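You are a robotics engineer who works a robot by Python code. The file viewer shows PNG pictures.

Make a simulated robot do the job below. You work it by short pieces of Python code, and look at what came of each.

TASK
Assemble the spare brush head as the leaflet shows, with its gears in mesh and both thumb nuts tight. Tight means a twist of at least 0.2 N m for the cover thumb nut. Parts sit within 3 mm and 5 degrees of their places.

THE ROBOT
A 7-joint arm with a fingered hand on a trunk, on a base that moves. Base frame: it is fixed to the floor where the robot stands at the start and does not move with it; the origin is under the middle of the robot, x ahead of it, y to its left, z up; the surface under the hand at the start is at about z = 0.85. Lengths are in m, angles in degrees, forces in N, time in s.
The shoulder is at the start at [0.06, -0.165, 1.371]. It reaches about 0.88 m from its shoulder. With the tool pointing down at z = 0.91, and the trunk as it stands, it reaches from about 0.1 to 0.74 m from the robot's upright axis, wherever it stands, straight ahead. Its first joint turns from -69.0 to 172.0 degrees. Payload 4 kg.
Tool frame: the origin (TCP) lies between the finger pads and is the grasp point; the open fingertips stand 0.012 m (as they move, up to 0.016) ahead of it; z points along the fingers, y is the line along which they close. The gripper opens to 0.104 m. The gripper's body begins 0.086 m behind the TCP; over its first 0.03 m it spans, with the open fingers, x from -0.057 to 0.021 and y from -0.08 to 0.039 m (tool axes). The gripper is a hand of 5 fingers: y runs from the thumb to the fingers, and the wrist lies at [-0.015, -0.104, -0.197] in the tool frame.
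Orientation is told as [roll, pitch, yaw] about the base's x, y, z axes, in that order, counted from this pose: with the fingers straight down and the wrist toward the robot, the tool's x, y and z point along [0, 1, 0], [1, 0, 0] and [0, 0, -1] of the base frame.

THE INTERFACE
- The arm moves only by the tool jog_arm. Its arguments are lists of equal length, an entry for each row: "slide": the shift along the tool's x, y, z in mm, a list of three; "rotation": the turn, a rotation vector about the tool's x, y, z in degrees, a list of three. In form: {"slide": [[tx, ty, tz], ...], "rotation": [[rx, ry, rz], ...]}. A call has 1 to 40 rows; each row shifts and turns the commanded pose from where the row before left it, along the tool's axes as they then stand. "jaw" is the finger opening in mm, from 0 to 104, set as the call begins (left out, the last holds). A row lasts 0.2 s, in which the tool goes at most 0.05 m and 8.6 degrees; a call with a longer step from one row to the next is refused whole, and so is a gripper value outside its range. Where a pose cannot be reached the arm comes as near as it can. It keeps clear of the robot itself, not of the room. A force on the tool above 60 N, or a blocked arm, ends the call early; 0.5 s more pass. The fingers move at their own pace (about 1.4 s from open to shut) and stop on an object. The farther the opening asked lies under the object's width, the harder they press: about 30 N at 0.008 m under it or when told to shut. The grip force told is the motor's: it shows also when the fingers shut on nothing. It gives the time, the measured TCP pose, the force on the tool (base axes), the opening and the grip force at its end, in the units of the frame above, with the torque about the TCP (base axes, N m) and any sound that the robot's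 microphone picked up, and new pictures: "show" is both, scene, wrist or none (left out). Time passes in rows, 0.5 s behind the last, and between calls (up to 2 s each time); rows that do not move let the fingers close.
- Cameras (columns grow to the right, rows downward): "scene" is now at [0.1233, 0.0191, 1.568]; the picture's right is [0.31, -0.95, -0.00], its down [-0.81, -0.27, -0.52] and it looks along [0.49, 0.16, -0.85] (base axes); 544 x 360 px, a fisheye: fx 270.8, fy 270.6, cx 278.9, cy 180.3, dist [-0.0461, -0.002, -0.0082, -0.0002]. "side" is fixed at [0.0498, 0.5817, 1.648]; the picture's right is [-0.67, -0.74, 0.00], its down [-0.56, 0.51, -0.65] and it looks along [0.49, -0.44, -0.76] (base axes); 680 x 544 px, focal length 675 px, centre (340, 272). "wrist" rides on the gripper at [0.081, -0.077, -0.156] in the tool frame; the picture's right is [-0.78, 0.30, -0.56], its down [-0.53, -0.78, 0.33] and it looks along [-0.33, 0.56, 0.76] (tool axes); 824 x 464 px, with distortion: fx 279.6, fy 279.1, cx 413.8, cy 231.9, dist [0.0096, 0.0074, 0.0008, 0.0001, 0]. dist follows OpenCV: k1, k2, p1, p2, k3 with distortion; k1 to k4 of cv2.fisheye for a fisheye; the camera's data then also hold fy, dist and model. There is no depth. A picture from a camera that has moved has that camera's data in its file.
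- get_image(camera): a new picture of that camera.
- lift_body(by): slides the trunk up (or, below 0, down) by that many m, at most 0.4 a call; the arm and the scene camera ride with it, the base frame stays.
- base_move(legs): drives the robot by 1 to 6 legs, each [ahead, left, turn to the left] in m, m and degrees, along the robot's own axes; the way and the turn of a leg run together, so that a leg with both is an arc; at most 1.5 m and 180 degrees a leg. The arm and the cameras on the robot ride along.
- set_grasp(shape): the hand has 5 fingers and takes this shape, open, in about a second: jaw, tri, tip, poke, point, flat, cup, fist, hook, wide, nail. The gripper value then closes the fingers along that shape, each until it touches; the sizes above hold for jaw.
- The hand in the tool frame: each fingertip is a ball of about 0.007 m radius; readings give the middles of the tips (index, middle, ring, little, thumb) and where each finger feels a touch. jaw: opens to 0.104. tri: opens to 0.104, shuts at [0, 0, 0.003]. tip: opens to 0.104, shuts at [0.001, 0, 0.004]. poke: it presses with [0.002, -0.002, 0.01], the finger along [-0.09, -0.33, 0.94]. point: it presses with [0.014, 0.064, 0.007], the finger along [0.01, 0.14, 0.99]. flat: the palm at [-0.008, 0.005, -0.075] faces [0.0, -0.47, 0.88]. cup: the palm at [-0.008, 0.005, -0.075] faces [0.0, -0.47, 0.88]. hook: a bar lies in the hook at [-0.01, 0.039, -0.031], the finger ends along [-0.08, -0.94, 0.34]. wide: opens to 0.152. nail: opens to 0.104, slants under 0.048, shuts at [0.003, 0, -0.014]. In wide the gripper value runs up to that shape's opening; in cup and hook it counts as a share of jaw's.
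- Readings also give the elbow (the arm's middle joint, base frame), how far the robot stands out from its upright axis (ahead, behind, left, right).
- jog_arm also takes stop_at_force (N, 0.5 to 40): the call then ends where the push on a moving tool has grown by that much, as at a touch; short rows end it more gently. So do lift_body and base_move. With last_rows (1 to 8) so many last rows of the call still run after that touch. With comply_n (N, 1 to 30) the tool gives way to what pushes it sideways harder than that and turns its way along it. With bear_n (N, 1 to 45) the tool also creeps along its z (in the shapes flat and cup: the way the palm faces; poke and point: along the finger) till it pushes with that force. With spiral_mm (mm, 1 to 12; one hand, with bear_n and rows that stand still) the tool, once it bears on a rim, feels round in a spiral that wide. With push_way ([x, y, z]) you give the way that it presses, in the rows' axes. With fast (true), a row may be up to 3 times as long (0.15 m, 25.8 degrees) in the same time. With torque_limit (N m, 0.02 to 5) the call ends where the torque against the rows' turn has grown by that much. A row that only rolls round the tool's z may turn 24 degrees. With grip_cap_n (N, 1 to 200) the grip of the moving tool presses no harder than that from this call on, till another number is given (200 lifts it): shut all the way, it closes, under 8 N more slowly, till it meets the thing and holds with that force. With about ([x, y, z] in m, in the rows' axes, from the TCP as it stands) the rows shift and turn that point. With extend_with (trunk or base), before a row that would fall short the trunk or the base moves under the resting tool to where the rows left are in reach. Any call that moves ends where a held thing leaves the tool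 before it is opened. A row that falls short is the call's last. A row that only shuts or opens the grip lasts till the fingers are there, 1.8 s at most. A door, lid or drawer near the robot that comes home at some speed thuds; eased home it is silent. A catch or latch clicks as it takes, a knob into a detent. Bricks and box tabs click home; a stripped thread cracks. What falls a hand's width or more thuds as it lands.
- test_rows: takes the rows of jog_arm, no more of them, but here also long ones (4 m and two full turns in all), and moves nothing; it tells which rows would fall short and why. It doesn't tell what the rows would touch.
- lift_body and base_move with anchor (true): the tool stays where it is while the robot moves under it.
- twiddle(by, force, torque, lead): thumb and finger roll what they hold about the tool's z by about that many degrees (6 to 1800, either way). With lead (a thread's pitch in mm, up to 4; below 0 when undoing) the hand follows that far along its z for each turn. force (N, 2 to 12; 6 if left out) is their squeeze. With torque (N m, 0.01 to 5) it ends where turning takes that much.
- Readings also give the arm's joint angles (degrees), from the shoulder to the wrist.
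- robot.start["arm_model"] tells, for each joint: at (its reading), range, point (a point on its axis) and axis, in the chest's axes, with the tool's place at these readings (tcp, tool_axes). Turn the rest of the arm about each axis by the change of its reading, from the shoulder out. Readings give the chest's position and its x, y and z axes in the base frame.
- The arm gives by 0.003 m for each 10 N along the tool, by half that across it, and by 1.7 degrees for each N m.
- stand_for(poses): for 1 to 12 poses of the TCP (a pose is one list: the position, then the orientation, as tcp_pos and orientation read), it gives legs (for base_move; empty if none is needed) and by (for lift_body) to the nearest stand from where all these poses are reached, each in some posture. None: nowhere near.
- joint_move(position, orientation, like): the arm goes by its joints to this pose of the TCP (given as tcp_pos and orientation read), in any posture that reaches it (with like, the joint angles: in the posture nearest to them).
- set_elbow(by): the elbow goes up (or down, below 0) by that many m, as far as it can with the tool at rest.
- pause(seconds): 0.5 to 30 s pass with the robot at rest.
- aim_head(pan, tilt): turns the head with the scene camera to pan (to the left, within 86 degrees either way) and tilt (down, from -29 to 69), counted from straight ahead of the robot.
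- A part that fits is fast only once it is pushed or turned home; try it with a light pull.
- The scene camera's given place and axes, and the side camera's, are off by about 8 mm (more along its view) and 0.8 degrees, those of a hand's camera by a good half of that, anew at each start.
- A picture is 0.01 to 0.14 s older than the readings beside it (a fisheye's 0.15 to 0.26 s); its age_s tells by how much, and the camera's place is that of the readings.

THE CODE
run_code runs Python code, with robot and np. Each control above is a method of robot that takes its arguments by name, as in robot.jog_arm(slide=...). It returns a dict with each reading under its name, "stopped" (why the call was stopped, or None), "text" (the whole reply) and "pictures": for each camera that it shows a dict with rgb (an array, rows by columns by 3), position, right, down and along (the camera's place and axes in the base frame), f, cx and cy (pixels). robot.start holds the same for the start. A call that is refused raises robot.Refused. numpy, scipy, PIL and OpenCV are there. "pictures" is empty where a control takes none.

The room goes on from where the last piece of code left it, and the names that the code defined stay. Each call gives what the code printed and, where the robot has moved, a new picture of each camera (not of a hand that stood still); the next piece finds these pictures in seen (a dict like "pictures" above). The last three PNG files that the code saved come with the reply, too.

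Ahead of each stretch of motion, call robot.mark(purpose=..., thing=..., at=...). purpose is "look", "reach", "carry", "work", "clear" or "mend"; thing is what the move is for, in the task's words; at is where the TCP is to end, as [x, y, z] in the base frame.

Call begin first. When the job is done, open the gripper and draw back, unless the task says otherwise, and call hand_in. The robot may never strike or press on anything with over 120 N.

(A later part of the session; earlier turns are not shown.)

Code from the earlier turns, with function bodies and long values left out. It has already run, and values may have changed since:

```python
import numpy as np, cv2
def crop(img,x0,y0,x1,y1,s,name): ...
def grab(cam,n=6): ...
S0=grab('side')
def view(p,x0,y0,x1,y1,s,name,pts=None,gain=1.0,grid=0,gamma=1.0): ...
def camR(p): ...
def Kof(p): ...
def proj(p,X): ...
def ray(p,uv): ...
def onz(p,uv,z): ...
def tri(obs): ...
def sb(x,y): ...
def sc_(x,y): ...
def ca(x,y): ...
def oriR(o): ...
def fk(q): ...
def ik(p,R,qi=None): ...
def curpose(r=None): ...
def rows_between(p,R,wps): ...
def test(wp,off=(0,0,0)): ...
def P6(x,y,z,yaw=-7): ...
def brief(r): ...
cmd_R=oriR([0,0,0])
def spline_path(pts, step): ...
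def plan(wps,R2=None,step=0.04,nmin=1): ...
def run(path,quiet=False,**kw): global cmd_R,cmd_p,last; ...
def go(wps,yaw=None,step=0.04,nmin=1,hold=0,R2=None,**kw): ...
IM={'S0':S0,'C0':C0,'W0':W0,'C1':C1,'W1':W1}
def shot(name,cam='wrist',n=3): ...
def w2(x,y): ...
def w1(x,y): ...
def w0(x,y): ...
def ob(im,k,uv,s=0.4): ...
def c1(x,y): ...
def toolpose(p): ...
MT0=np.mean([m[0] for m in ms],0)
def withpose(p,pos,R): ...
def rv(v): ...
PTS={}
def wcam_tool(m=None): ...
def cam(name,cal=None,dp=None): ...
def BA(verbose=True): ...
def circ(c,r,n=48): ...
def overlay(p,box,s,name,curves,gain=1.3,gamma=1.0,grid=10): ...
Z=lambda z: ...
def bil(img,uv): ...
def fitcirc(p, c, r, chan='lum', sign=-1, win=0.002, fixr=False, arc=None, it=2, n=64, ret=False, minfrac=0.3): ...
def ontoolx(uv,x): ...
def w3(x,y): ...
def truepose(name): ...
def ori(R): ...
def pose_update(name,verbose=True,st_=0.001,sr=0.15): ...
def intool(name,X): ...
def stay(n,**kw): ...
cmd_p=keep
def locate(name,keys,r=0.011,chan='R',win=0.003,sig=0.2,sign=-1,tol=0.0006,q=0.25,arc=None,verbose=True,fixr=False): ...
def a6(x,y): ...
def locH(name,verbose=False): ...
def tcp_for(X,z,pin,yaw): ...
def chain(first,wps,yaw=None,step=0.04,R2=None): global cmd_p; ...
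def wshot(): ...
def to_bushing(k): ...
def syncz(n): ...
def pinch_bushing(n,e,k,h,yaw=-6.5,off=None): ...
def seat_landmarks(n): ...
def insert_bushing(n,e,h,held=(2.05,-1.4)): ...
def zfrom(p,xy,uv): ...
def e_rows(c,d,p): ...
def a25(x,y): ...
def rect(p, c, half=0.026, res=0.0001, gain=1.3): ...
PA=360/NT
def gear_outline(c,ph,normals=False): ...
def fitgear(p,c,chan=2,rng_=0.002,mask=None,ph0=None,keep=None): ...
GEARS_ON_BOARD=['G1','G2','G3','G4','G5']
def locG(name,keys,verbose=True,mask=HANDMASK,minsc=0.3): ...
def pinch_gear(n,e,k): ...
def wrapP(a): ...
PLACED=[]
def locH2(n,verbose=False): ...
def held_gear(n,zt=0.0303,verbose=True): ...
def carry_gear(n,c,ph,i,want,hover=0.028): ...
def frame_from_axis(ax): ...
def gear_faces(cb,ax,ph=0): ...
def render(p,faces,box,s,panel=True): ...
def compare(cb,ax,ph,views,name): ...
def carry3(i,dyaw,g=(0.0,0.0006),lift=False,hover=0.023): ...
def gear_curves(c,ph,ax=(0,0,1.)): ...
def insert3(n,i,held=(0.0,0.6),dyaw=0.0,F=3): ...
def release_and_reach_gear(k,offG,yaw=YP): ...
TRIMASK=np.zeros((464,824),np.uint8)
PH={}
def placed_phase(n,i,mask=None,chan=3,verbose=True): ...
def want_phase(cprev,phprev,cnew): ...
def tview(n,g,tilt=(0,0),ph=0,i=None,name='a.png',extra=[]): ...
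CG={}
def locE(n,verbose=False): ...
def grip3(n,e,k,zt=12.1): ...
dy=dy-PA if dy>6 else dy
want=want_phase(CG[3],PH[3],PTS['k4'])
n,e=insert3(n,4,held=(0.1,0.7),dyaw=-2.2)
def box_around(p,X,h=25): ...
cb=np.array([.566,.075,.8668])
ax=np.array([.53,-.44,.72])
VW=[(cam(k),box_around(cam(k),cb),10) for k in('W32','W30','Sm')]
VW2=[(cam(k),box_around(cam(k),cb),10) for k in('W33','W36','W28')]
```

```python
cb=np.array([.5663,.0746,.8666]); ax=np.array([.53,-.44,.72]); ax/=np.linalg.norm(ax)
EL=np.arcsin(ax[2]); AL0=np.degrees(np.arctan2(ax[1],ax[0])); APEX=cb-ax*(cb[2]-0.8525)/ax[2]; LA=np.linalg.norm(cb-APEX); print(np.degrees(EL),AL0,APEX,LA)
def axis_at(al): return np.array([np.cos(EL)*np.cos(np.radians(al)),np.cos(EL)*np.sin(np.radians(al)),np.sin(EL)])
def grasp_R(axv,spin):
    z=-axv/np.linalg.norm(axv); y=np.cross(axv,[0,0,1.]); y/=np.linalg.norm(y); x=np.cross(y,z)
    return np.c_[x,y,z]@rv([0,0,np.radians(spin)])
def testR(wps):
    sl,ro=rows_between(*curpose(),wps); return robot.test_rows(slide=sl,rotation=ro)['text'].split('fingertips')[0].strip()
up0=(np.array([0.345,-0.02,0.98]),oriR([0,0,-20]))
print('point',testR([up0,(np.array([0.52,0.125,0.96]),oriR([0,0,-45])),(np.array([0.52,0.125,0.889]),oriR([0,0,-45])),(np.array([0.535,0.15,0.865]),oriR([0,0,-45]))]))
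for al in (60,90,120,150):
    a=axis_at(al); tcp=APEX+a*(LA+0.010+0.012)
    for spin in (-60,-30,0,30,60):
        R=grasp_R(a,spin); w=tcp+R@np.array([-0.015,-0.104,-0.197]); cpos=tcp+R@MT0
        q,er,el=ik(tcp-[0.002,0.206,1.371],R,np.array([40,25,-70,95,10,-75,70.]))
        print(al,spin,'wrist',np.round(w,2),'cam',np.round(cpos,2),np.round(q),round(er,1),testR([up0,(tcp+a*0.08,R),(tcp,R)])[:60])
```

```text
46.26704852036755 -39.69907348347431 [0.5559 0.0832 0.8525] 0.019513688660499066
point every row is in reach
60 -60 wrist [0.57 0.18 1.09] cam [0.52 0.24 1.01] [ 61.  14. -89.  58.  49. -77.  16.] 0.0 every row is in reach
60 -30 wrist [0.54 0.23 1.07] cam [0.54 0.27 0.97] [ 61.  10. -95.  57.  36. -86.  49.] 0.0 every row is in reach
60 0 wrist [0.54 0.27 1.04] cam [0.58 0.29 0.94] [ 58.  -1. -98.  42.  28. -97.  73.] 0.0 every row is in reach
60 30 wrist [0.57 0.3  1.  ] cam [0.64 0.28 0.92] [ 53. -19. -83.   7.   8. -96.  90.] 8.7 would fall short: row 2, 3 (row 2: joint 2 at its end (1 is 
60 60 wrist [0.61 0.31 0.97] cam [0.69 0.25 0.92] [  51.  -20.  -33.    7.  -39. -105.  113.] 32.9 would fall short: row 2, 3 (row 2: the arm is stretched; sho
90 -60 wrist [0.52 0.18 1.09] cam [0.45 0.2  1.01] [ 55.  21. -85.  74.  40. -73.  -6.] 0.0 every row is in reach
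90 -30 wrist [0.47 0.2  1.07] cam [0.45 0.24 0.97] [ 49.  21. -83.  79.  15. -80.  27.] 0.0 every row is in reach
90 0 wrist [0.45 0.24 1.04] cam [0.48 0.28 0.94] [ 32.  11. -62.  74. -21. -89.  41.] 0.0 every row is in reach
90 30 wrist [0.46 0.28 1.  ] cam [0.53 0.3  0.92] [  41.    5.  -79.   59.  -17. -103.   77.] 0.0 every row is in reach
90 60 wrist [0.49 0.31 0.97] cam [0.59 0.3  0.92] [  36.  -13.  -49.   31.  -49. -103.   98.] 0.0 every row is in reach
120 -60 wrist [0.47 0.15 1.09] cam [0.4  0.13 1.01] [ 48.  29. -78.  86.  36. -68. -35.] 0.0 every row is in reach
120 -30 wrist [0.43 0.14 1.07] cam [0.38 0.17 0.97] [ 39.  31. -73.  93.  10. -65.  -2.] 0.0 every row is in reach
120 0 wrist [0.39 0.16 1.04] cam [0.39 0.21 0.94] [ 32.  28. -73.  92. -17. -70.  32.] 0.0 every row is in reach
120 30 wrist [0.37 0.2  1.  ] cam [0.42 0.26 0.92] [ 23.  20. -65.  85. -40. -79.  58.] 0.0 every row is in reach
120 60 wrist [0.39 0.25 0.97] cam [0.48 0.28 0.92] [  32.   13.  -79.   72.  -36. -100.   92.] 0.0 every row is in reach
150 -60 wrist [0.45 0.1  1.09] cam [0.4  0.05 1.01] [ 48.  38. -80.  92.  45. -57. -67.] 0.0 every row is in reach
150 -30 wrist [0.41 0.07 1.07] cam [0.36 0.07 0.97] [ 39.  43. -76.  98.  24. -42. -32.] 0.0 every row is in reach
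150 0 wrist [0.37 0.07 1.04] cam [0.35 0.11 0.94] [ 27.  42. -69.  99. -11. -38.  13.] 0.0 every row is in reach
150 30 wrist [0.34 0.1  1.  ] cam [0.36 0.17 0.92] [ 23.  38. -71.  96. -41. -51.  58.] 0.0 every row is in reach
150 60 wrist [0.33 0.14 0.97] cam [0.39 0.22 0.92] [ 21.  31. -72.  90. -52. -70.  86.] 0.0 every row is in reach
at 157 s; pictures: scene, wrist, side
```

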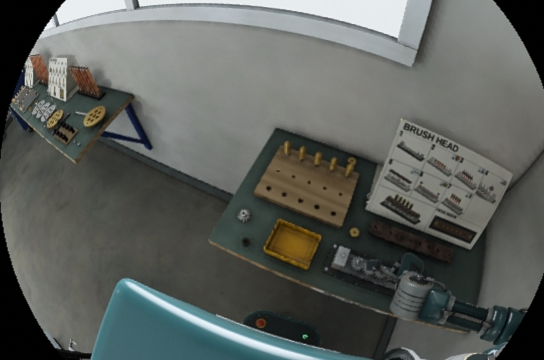

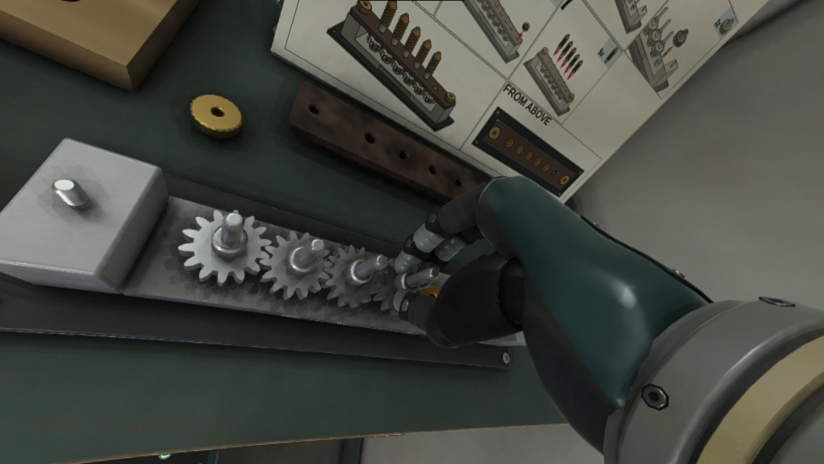

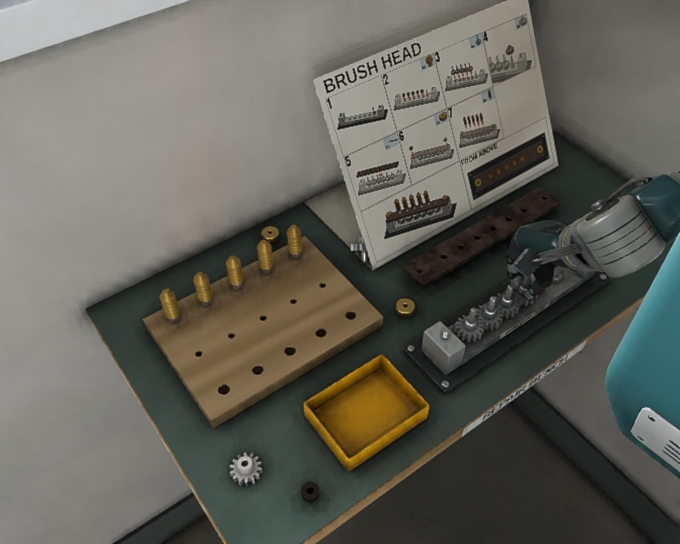

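```python
robot.mark(purpose='clear',thing='gear spindle',at=(cmd_p+[0,0,0.05]).tolist())
run([(cmd_p.copy(),cmd_R),(cmd_p+[0,0,0.001],cmd_R)],jaw=23,quiet=True)
robot.mark(purpose='mend',thing='fallen gear spindle',at=[0.52,0.125,0.89])
up=cmd_p.copy(); up[2]=0.972
go([up,[0.47,0.125,0.965]],yaw=-45)
last=robot.set_grasp(shape='point'); print(last['fingertips'])
n=wshot(); locE(n,True); locH2(n,True)
ct=withpose(IM[n],*wcam_tool())
shot('Sx','side',3)
for i in (1,2,3,4): CG[i],PH[i],sc=placed_phase('Sx',i)
overlay(cam(n),(250,120,560,400),4,'a.png',gear_curves(cb+ax*0.01,0,ax)[:4],gain=1.5)
```

```text
stopped=None | clock=160.8 | tcp_pos=[0.466, 0.1265, 0.966] | orientation=[0.0, 0.2, -45.0] | wrist_force=[-0.3, 1.0, 0.3] | torque=[0.0, -0.01, 0.01] | gripper_width=0.0235 | finger_force=0.1
    {"joints allow a turn about the tool's z of": [50.0, -100.0]}
    read-cmd mm [-4.   1.5  1. ]
[[0.0133, 0.0655, -0.001], [-0.01, -0.008, -0.0521], [-0.0249, -0.0107, -0.0591], [-0.0369, -0.0112, -0.0596], [0.0186, 0.0323, -0.0261]]
W45 e3 [-0.29  0.52] 7.82 0.11 64 
W45 e4 [-0.33  0.4 ] 7.7 0.18 64 
W45 e5 [-0.55  0.28] 7.64 0.13 64 
W45 scr0 [-0.15  0.72] 4.49 0.09 64 
W45 nutA [-0.14  0.8 ] 13.99 0.22 64 
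W45 dp [-0.07  0.03  0.01] [ 0.4 -0.4  0.2] res 0.39 true [467.7 127.  965.2] [ -0.07   0.17 -44.99] true-cmd [-2.3  2.   0.2]
Sx gear 1 [ 1.4  -0.03] phase 2.5 score 0.41
Sx gear 2 [ 0.15 -1.04] phase -7.1 score 0.34
Sx gear 3 [ 0.69 -0.28] phase 10.9 score 0.34
Sx gear 4 [ 1.16 -0.05] phase -6.9 score 0.31
at 162 s; pictures: scene, wrist, side, a.png
```

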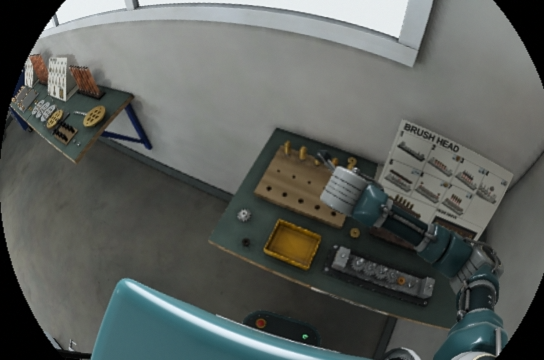

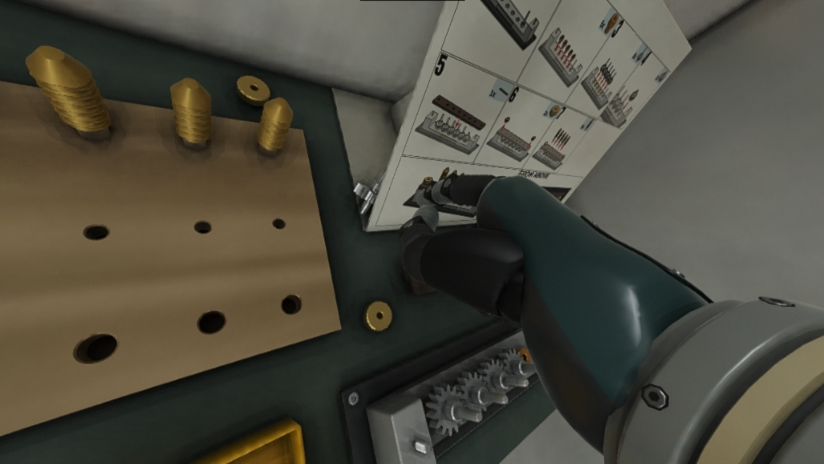

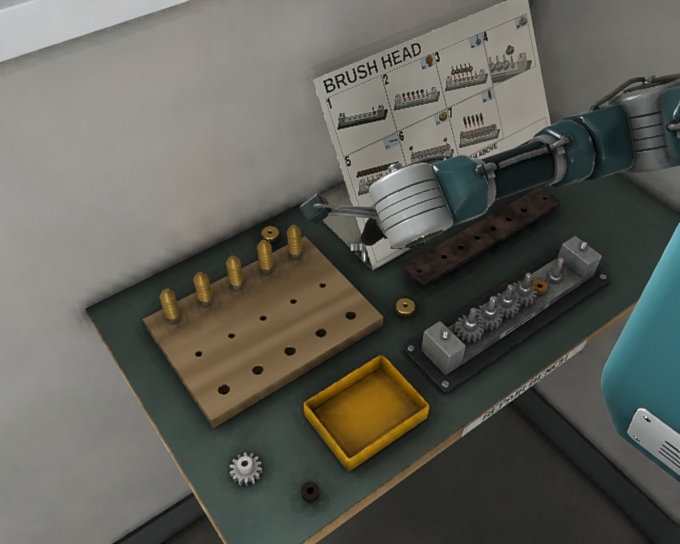

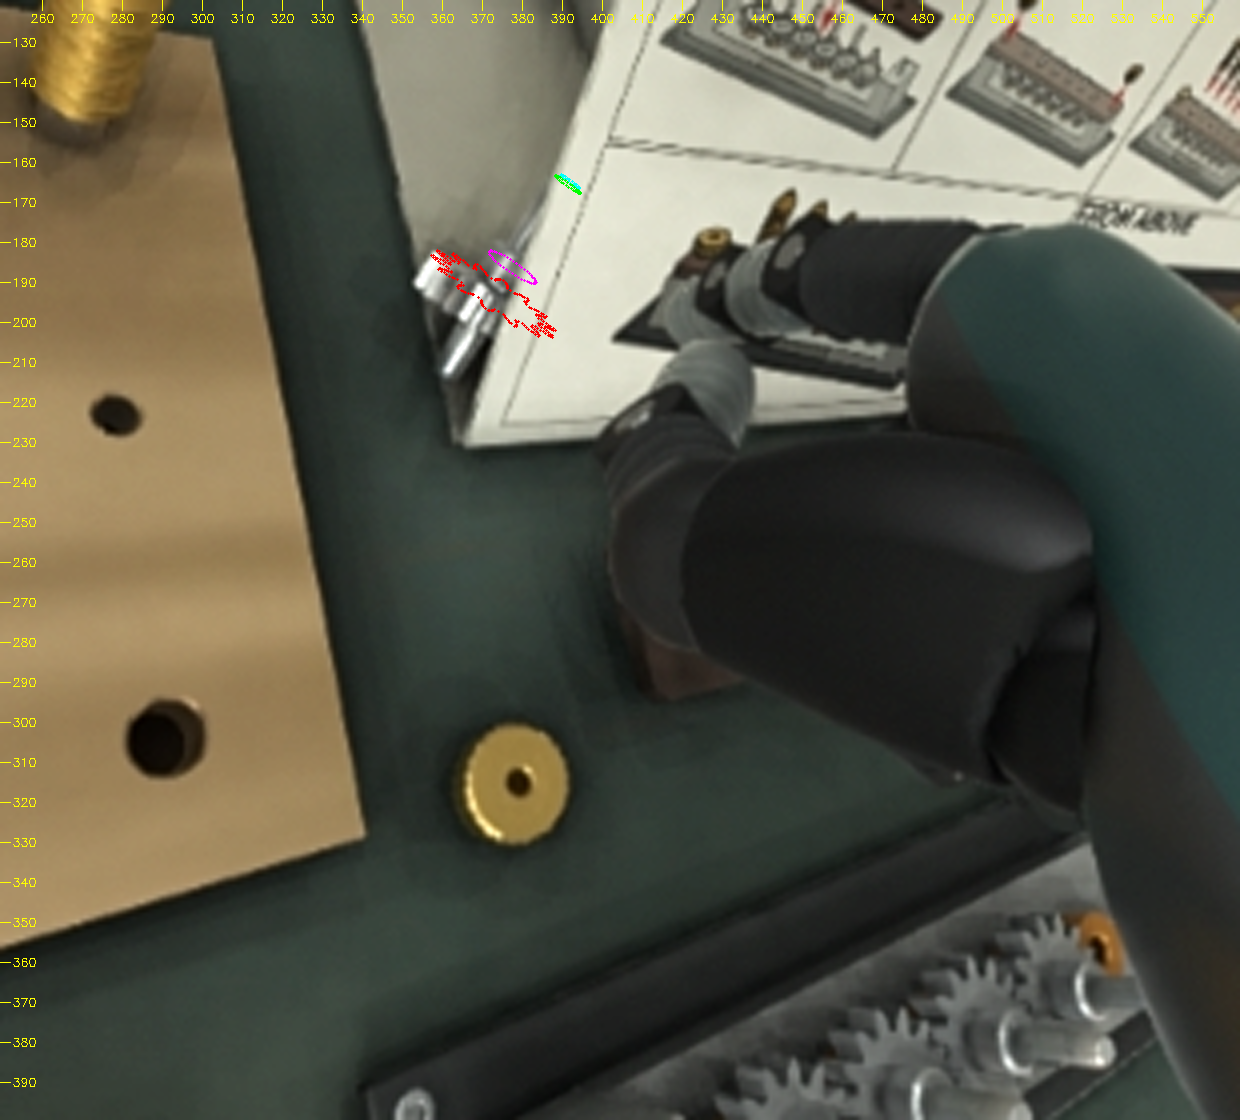

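```python
syncz(n)
TIPP=np.array([0.0133,0.0655,-0.001])
def roll_path(apex,al0,b0,b1,nn=7,rr=0.019,rb=0.0065):
    out=[]; slant=np.hypot(LA,0.02)
    for b in np.linspace(b0,b1,nn):
        al=al0+(b0-b)*0.02/slant; a=axis_at(al); h=np.array([-np.sin(np.radians(al)),np.cos(np.radians(al)),0]); up=np.cross(a,h)
        rad=h*np.cos(np.radians(b))+up*np.sin(np.radians(b)); E=apex+a*(LA+0.010)+rr*rad
        nv=max(rad[2],0)*rad+a[2]*a; nv/=np.linalg.norm(nv); out.append(E+rb*nv)
    return np.array(out),al
SP,al_end=roll_path(APEX,AL0,46,-20); print(np.round(SP*1000,1),al_end)
OFFP=np.array([-0.0023,0.002,0])
Rp=oriR([0,0,-45]); f=lambda X:np.array(X)-Rp@TIPP-OFFP
go([f([0.560,0.108,0.935]),f(SP[0]+[0,0.007,0.014]),f(SP[0]+[0,0.001,0.005])],step=0.02)
n=wshot(); locE(n,True); locH2(n,True); t,R=truepose(n); print('tip',(t+R@np.array(last['fingertips'][0]))*1000)
cv=gear_curves(cb+ax*0.01,0,ax)[:4]+[np.array([t+R@TIPP]),SP]
overlay(cam(n),(340,140,480,260),9,'a.png',cv,gain=1.6)
shot('Sx','side',3); overlay(cam('Sx'),(320,210,400,290),12,'b.png',cv,gain=1.6)
```

```text
[[575.5  87.5 889. ]
 [578.4  90.6 886.7]
 [580.6  93.6 884.2]
 [582.1  96.3 881.6]
 [582.8  98.7 879. ]
 [583.1 101.8 876.5]
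 [582.9 104.8 874. ]] 7.540771749199976
stopped=None | clock=164.3 | tcp_pos=[0.5184, 0.1266, 0.8933] | orientation=[0.0, 0.2, -44.9] | wrist_force=[-0.8, -0.1, -1.2] | torque=[-0.03, 0.01, 0.0] | gripper_width=0.096 | finger_force=0.0
    {"joints allow a turn about the tool's z of": [80.0, -100.0]}
    read-cmd mm [-3.6  3.2  0.3]
W46 e4 [-1.33  1.4 ] 7.36 0.09 64 
W46 e5 [-1.83  1.56] 7.77 0.16 64 
W46 dp [ 0.01 -0.01  0.09] [ 1.7 -1.3  0.3] res 0.58 true [520.1 125.3 893.6] [  0.02   0.21 -44.81] true-cmd [-2.   1.9  0.6]
tip [573.6565  91.7822 893.4844]
at 164 s; pictures: scene, wrist, side, a.png, b.png
```

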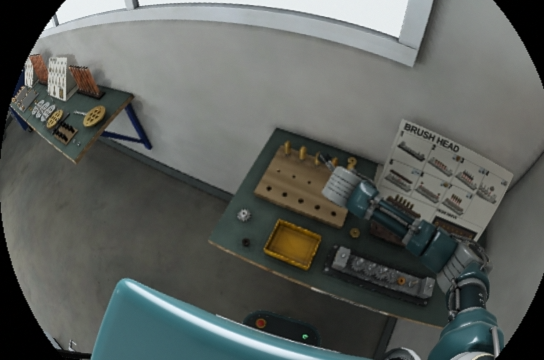

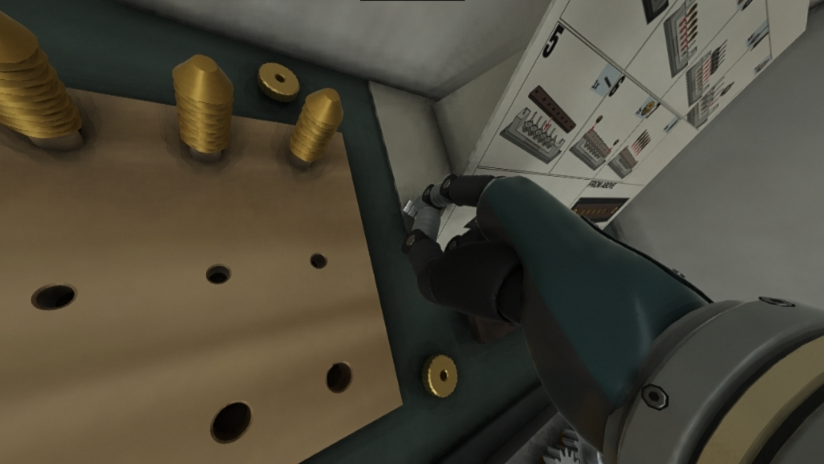

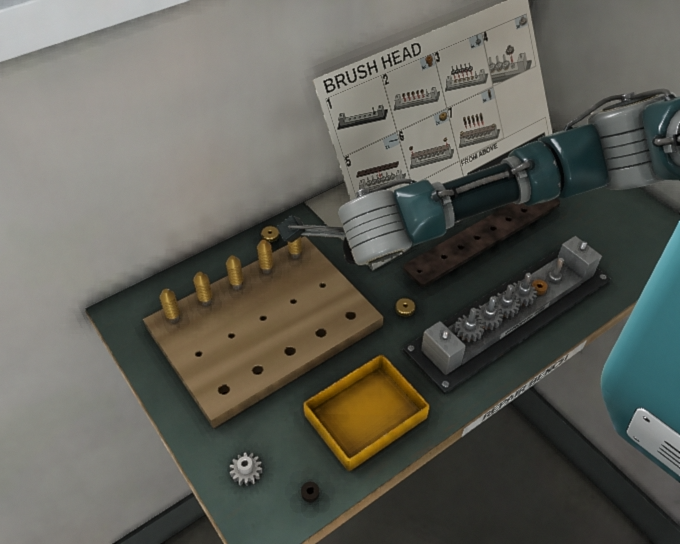

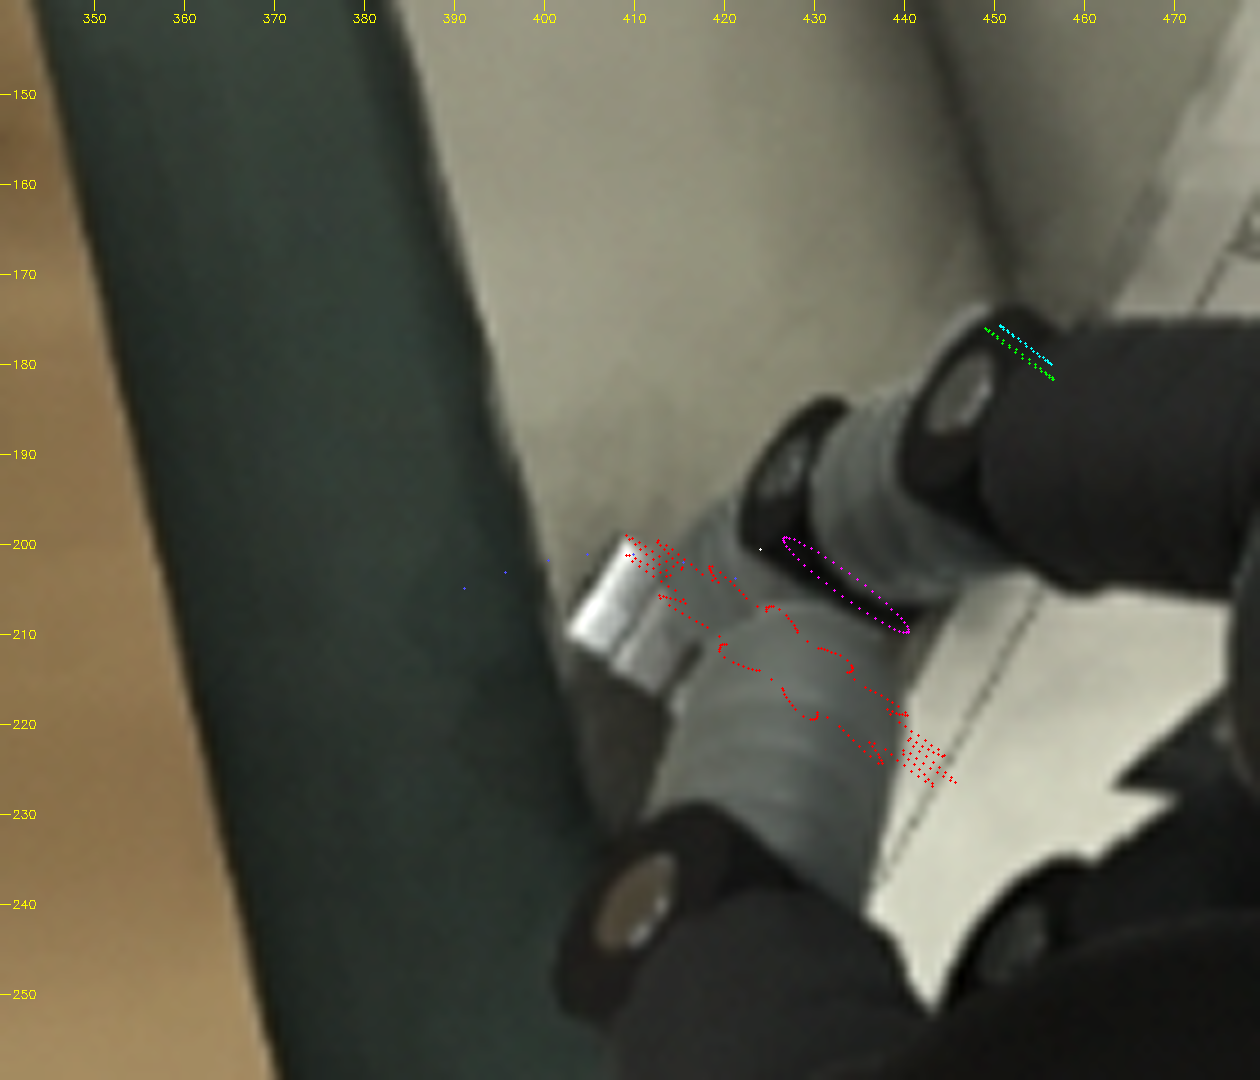

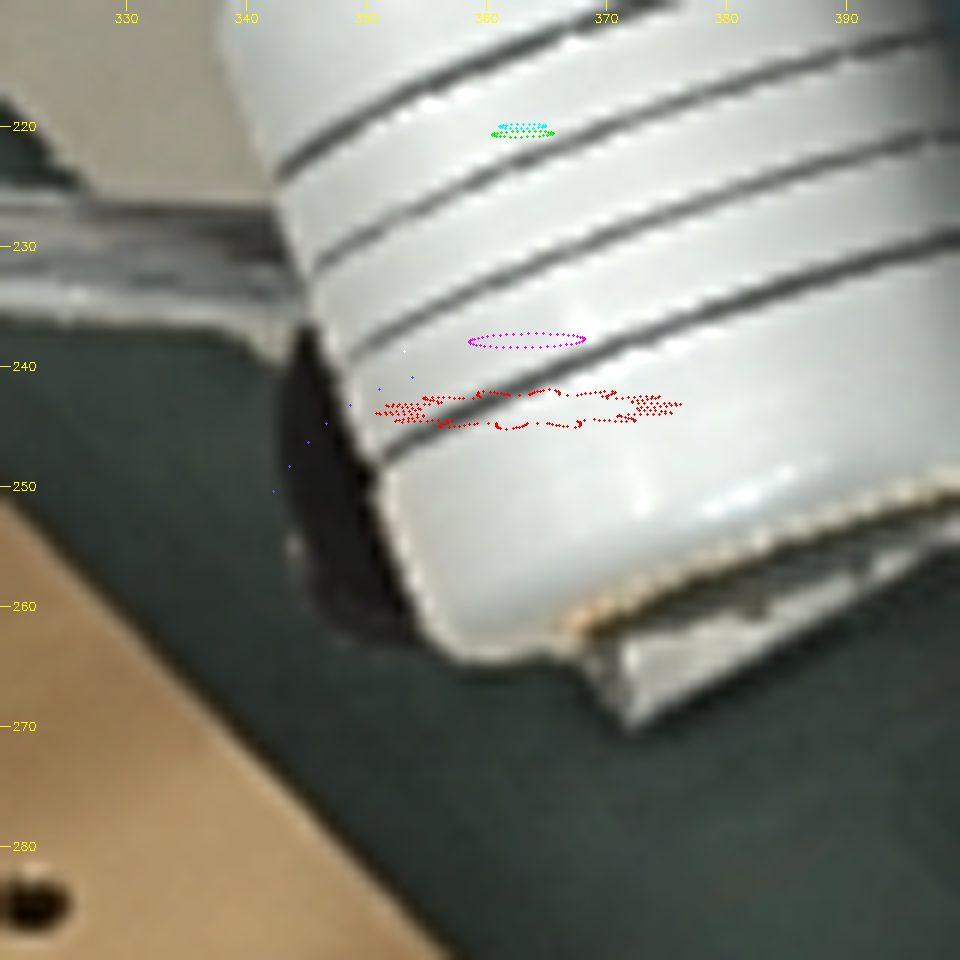

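```python
print(last['fingertips'],last.get('touch'))
TIPP=np.array(last['fingertips'][0]); syncz(n); t,R=truepose(n); OFFP=t-cmd_p
f=lambda X:np.array(X)-R@TIPP-OFFP
pts=[SP[0]+[0,0.001,0.0015]]+[s+[0,0,-0.0007] for s in SP[1:]]
pts[1]=pts[1]+[0,0,0]
r=run([(f(p),cmd_R) for p in pts],stop_at_force=7); print(r['fingertips'])
n=wshot(); locE(n); locH2(n); t,R=truepose(n); print('tip',(t+R@np.array(last['fingertips'][0]))*1000)
a=axis_at(al_end); cv=gear_curves(APEX+a*(LA+0.01),0,a)[:4]+[np.array([t+R@TIPP])]
overlay(cam(n),(370,130,510,260),9,'a.png',cv,gain=1.6)
```

```text
[[0.014, 0.0616, -0.0001], [-0.0092, -0.0069, -0.0577], [-0.0249, -0.0092, -0.0625], [-0.0369, -0.0104, -0.0666], [0.0172, 0.0308, -0.0266]] None
stopped=None | clock=166.3 | tcp_pos=[0.5288, 0.1389, 0.8728] | orientation=[0.0, 0.2, -44.9] | wrist_force=[0.3, 0.3, 0.4] | torque=[0.0, -0.01, 0.03] | gripper_width=0.0 | finger_force=0.0
    {"joints allow a turn about the tool's z of": [100.0, -100.0]}
    read-cmd mm [-2.5  2.5 -0.6]
[[0.0126, 0.0616, 0.001], [-0.0092, -0.0069, -0.0577], [-0.0249, -0.0092, -0.0625], [-0.0369, -0.0104, -0.0666], [0.0172, 0.0308, -0.0266]]
W47 dp [0.03 0.01 0.11] [0.5 0.2 0.6] res 0.5 true [529.3 139.1 873.4] [  0.02   0.23 -44.79] true-cmd [-2.   2.7 -0.1]
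tip [581.9135 104.6872 872.145 ]
at 166 s; pictures: scene, wrist, side, a.png
```

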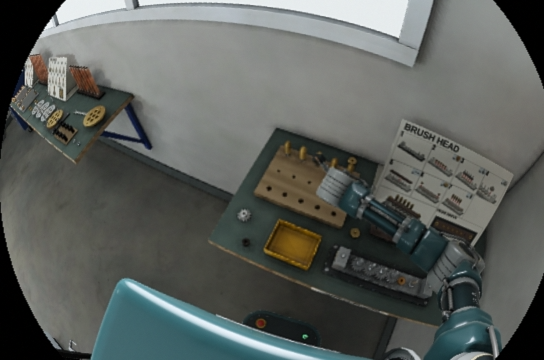

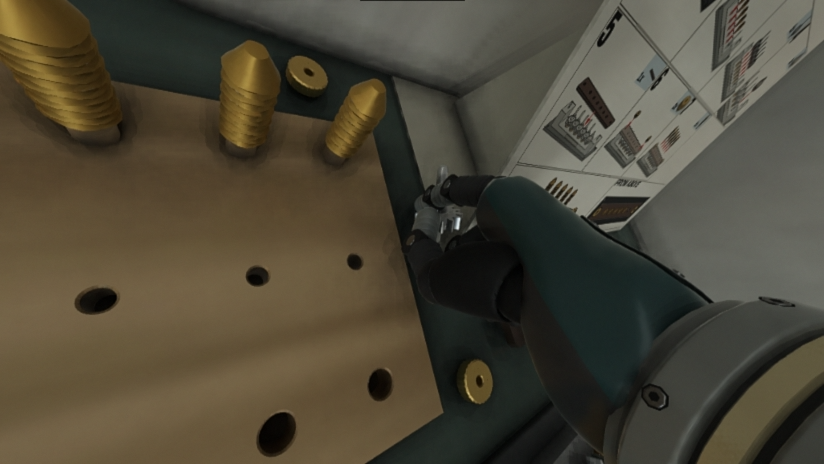

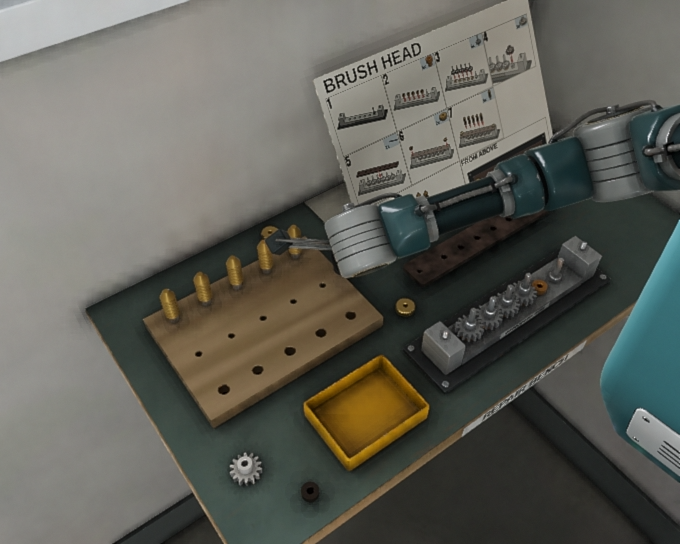

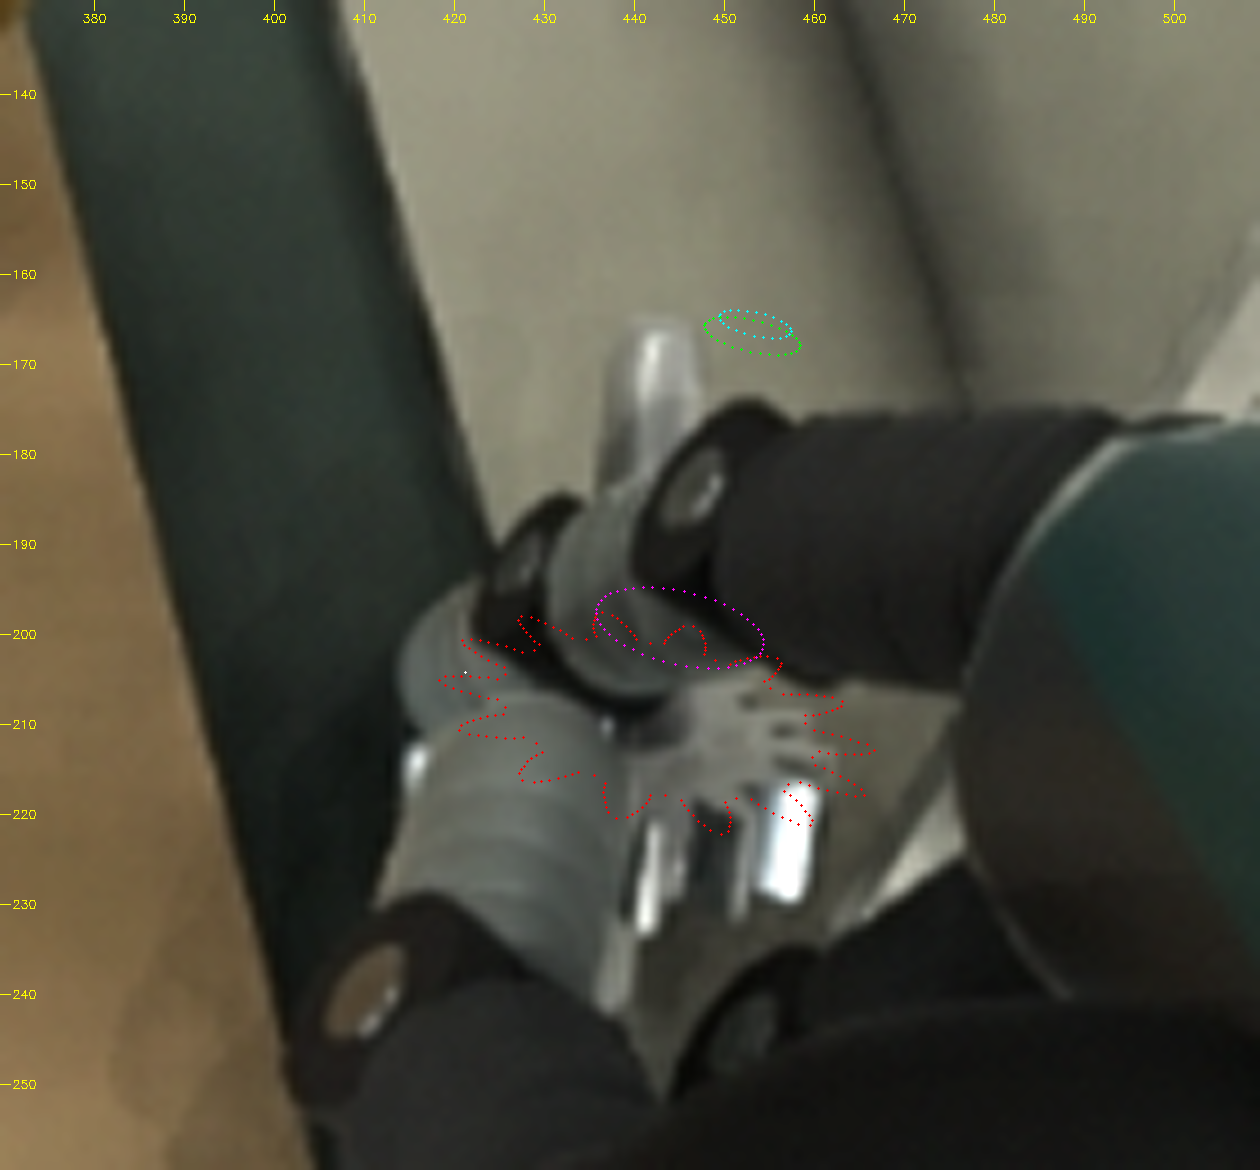

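```python
p=cam(n); top=onz(p,(443.3,167),0.8525+(LA+0.047)*np.sin(EL))[0]; print(top)
low=onz(p,(437.3,243),0.8553)[0]; print(low)
al=np.degrees(np.arctan2(*(top-low)[[1,0]])); apex=top-axis_at(al)*(LA+0.047); print(al,apex)
SP,al_end=roll_path(apex,al,56,-20,nn=8); print(np.round(SP*1000,1),al_end)
compare(apex+axis_at(al)*LA,axis_at(al),0,[(p,(400,155,480,255),6)],'b.png')
```

```text
[0.5995 0.0981 0.9006]
[0.5526 0.0869 0.8553]
13.409215244464281 [0.5547 0.0874 0.8525]
[[561.6 102.3 890.7]
 [560.6 106.8 888.8]
 [559.4 110.8 886.6]
 [557.9 114.1 884.1]
 [556.3 116.7 881.5]
 [554.6 118.5 878.9]
 [552.  120.2 876.4]
 [549.4 121.6 874. ]] 67.80661278511951
at 166 s; pictures: b.png
```

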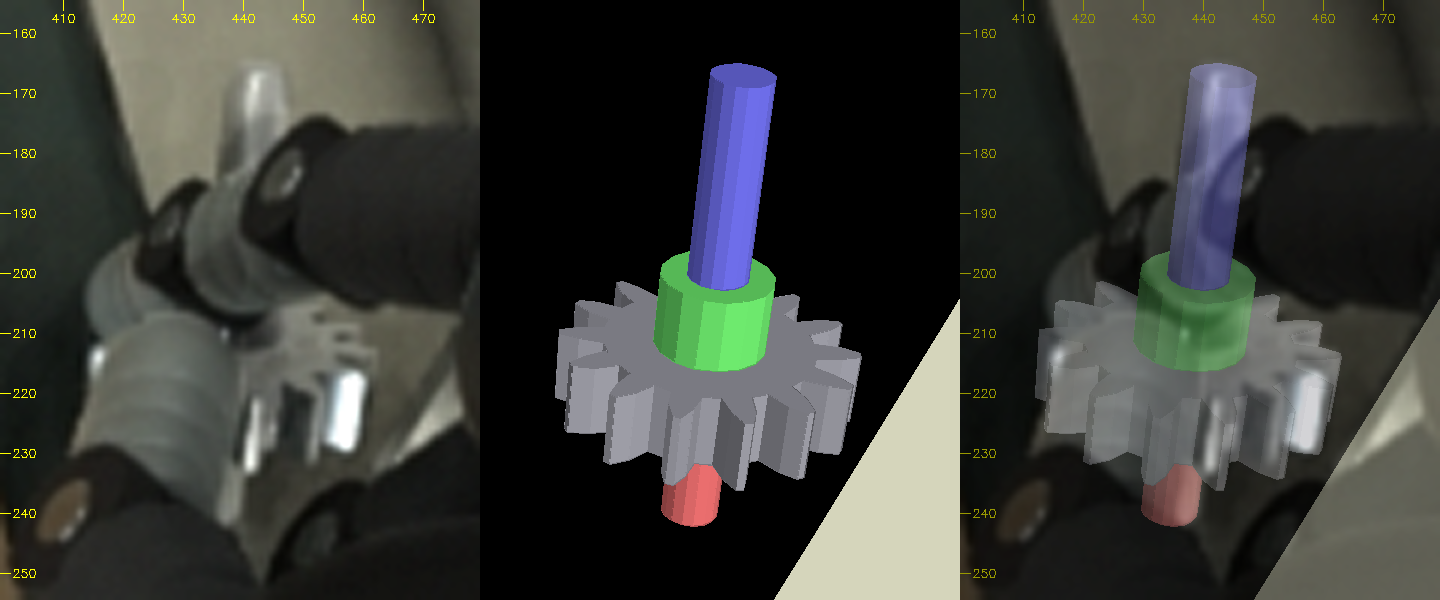

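```python
TIPP=np.array([0.0133,0.0616,0.0004]); syncz(n); t,R=truepose(n); OFFP=t-cmd_p
f=lambda X:np.array(X)-R@TIPP-OFFP
SP,al_end=roll_path(apex+[0,-0.0005,0],al+0.5,68,-25,nn=9); print(np.round(SP*1000,1),al_end)
go([f([0.583,0.110,0.885]),f([0.575,0.107,0.901]),f(SP[0]+[0,0,0.005])],step=0.015)
pts=[SP[0]+[0,0,-0.0003]]+[s+[0,0,-0.0008] for s in SP[1:]]
r=run([(f(p),cmd_R) for p in pts],stop_at_force=7); print(r['fingertips'])
n=wshot(); locE(n); locH2(n); t,R=truepose(n); print('tip',(t+R@np.array(last['fingertips'][0]))*1000)
p=cam(n); a=axis_at(al_end+5)
compare(apex+a*LA,a,0,[(p,(390,140,490,250),5)],'b.png')
```

```text
[[560.6  97.3 892.3]
 [559.2 102.5 890.8]
 [557.4 107.2 888.7]
 [555.4 111.1 886.3]
 [553.2 114.3 883.6]
 [551.1 116.5 880.8]
 [548.9 118.  878.1]
 [545.8 119.3 875.5]
 [542.8 120.  873. ]] 80.47445170868714
stopped=None | clock=167.8 | tcp_pos=[0.5083, 0.1304, 0.8973] | orientation=[0.0, 0.2, -44.9] | wrist_force=[-1.2, -0.1, 0.0] | torque=[0.01, -0.03, -0.02] | gripper_width=0.0962 | finger_force=0.0
    {"joints allow a turn about the tool's z of": [80.0, -100.0]}
    read-cmd mm [-1.1  1.8 -0.6]
stopped=None | clock=170.1 | tcp_pos=[0.4898, 0.1528, 0.8728] | orientation=[0.0, 0.2, -44.9] | wrist_force=[-0.6, -0.2, 0.1] | torque=[-0.05, -0.04, 0.01] | gripper_width=0.0962 | finger_force=0.1
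    {"joints allow a turn about the tool's z of": [80.0, -110.0]}
    read-cmd mm [-1.9  1.5 -0. ]
[[0.0134, 0.062, -0.0001], [-0.0092, -0.0069, -0.0577], [-0.0249, -0.0092, -0.0625], [-0.0369, -0.0104, -0.0666], [0.0172, 0.0308, -0.0266]]
W48 dp [-0.07  0.11 -0.08] [0.3 0.4 0.1] res 0.23 true [490.1 153.2 872.9] [ -0.13   0.23 -44.98] true-cmd [-1.6  2.   0.1]
tip [543.4284 118.9069 872.711 ]
at 170 s; pictures: scene, wrist, side, b.png
```

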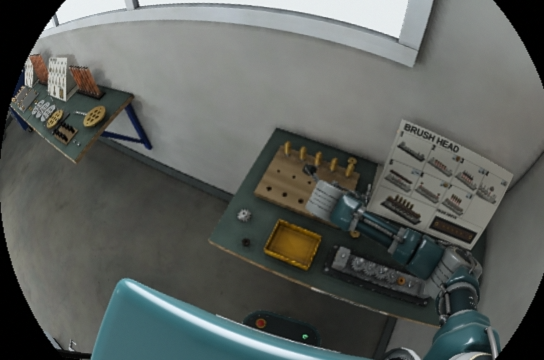

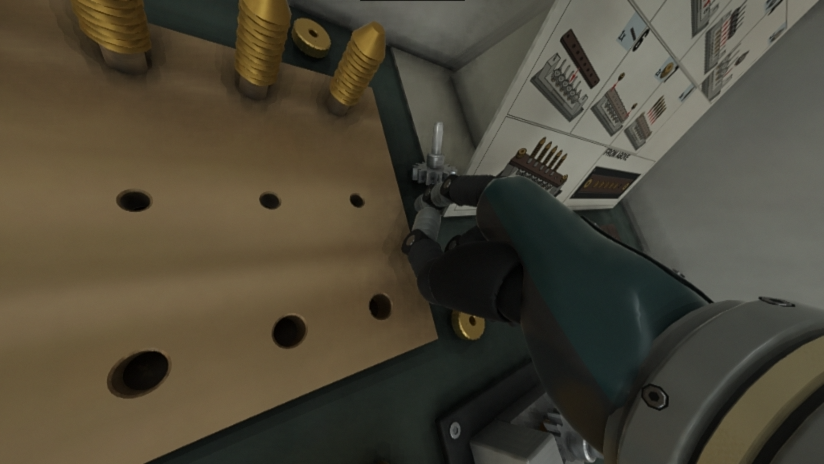

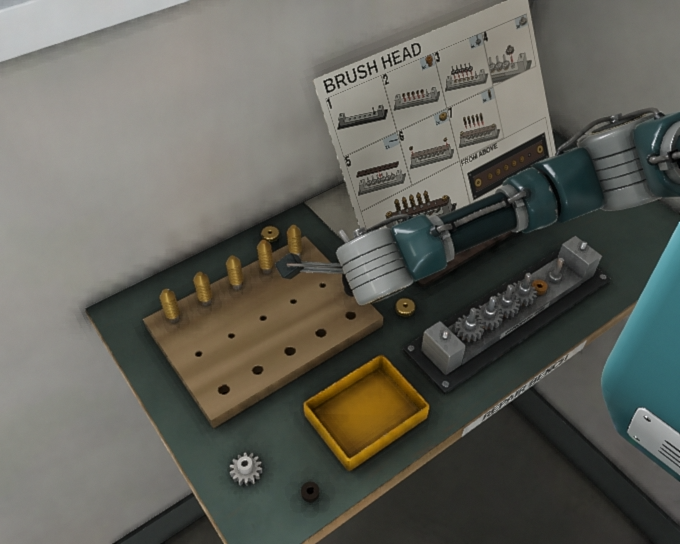

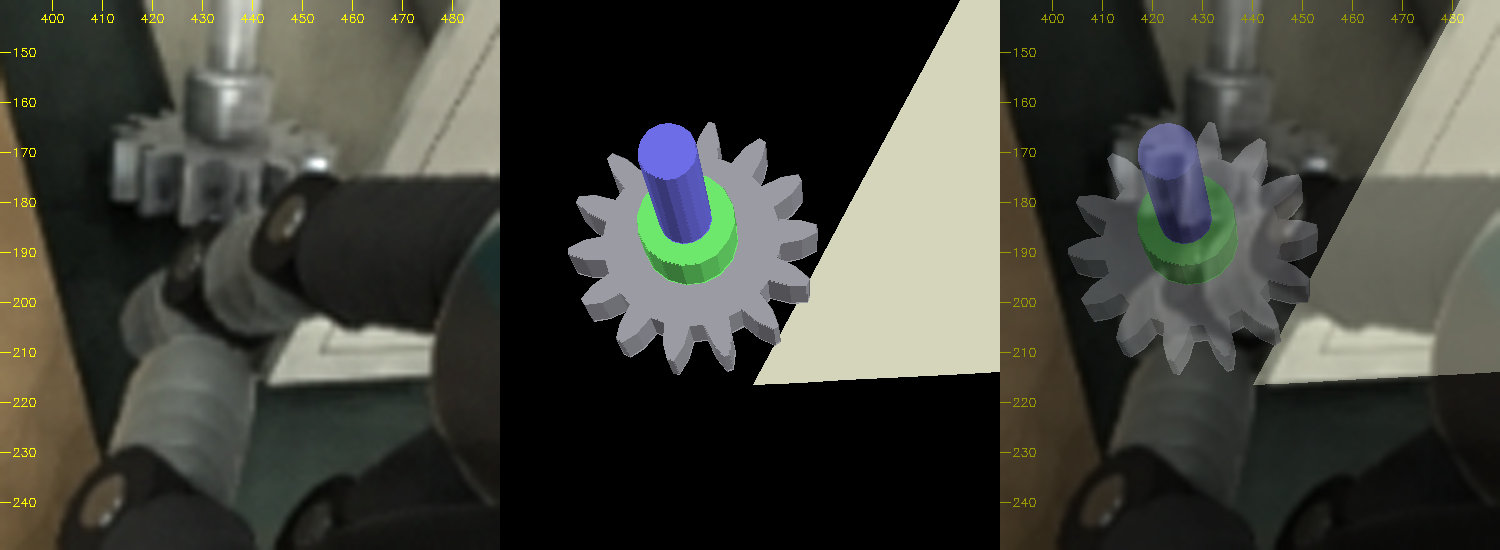

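```python
shot('Sx','side',4)
for nm,box in(('TL',(305,65,335,95)),('base',(295,190,325,215)),('BR',(545,150,570,175))):
    x0,y0,x1,y1=box; a=S0['f32'][y0:y1,x0:x1].mean(2); b=IM['Sx']['f32'][y0:y1,x0:x1].mean(2)
    print(nm,cv2.phaseCorrelate(a.astype(np.float64),b.astype(np.float64))[0])
locE(n,True); locH2(n,True)
ob(n,'leafBL',(443.3,216.3),0.5); PTS['baseBack']=np.array([0.7255,0.0652,0.8526]); ob(n,'baseBack',(390.5,46.5),1.0); pose_update(n)
p=cam(n)
a=axis_at(al)
compare(apex+a*LA,a,0,[(p,(395,110,475,200),6)],'b.png')
view(p,395,110,475,200,12,'a.png',gain=1.8,grid=5)
```

```text
TL (0.022756429119430877, 0.006590007009847909)
base (0.03701690234910693, 0.40601124515559306)
BR (-2.478020955822913, 2.483389778304014)
W48 e3 [-0.05  0.02] 7.83 0.11 64 
W48 e4 [ 0.05 -0.07] 7.73 0.1 64 
W48 e5 [ 0.01 -0.15] 7.56 0.13 64 
W48 scr0 [0.12 0.17] 4.49 0.07 64 
W48 dp [-0.07  0.11 -0.07] [0.3 0.4 0.1] res 0.24 true [490.1 153.2 872.9] [ -0.13   0.23 -44.98] true-cmd [-1.6  2.   0.1]
W48 dp [-0.02  0.14 -0.04] [ 0.3  0.5 -0. ] res 2.52 true [490.1 153.3 872.8] [ -0.11   0.28 -44.94] true-cmd [-1.6  2.  -0. ]
at 170 s; pictures: b.png, a.png
```

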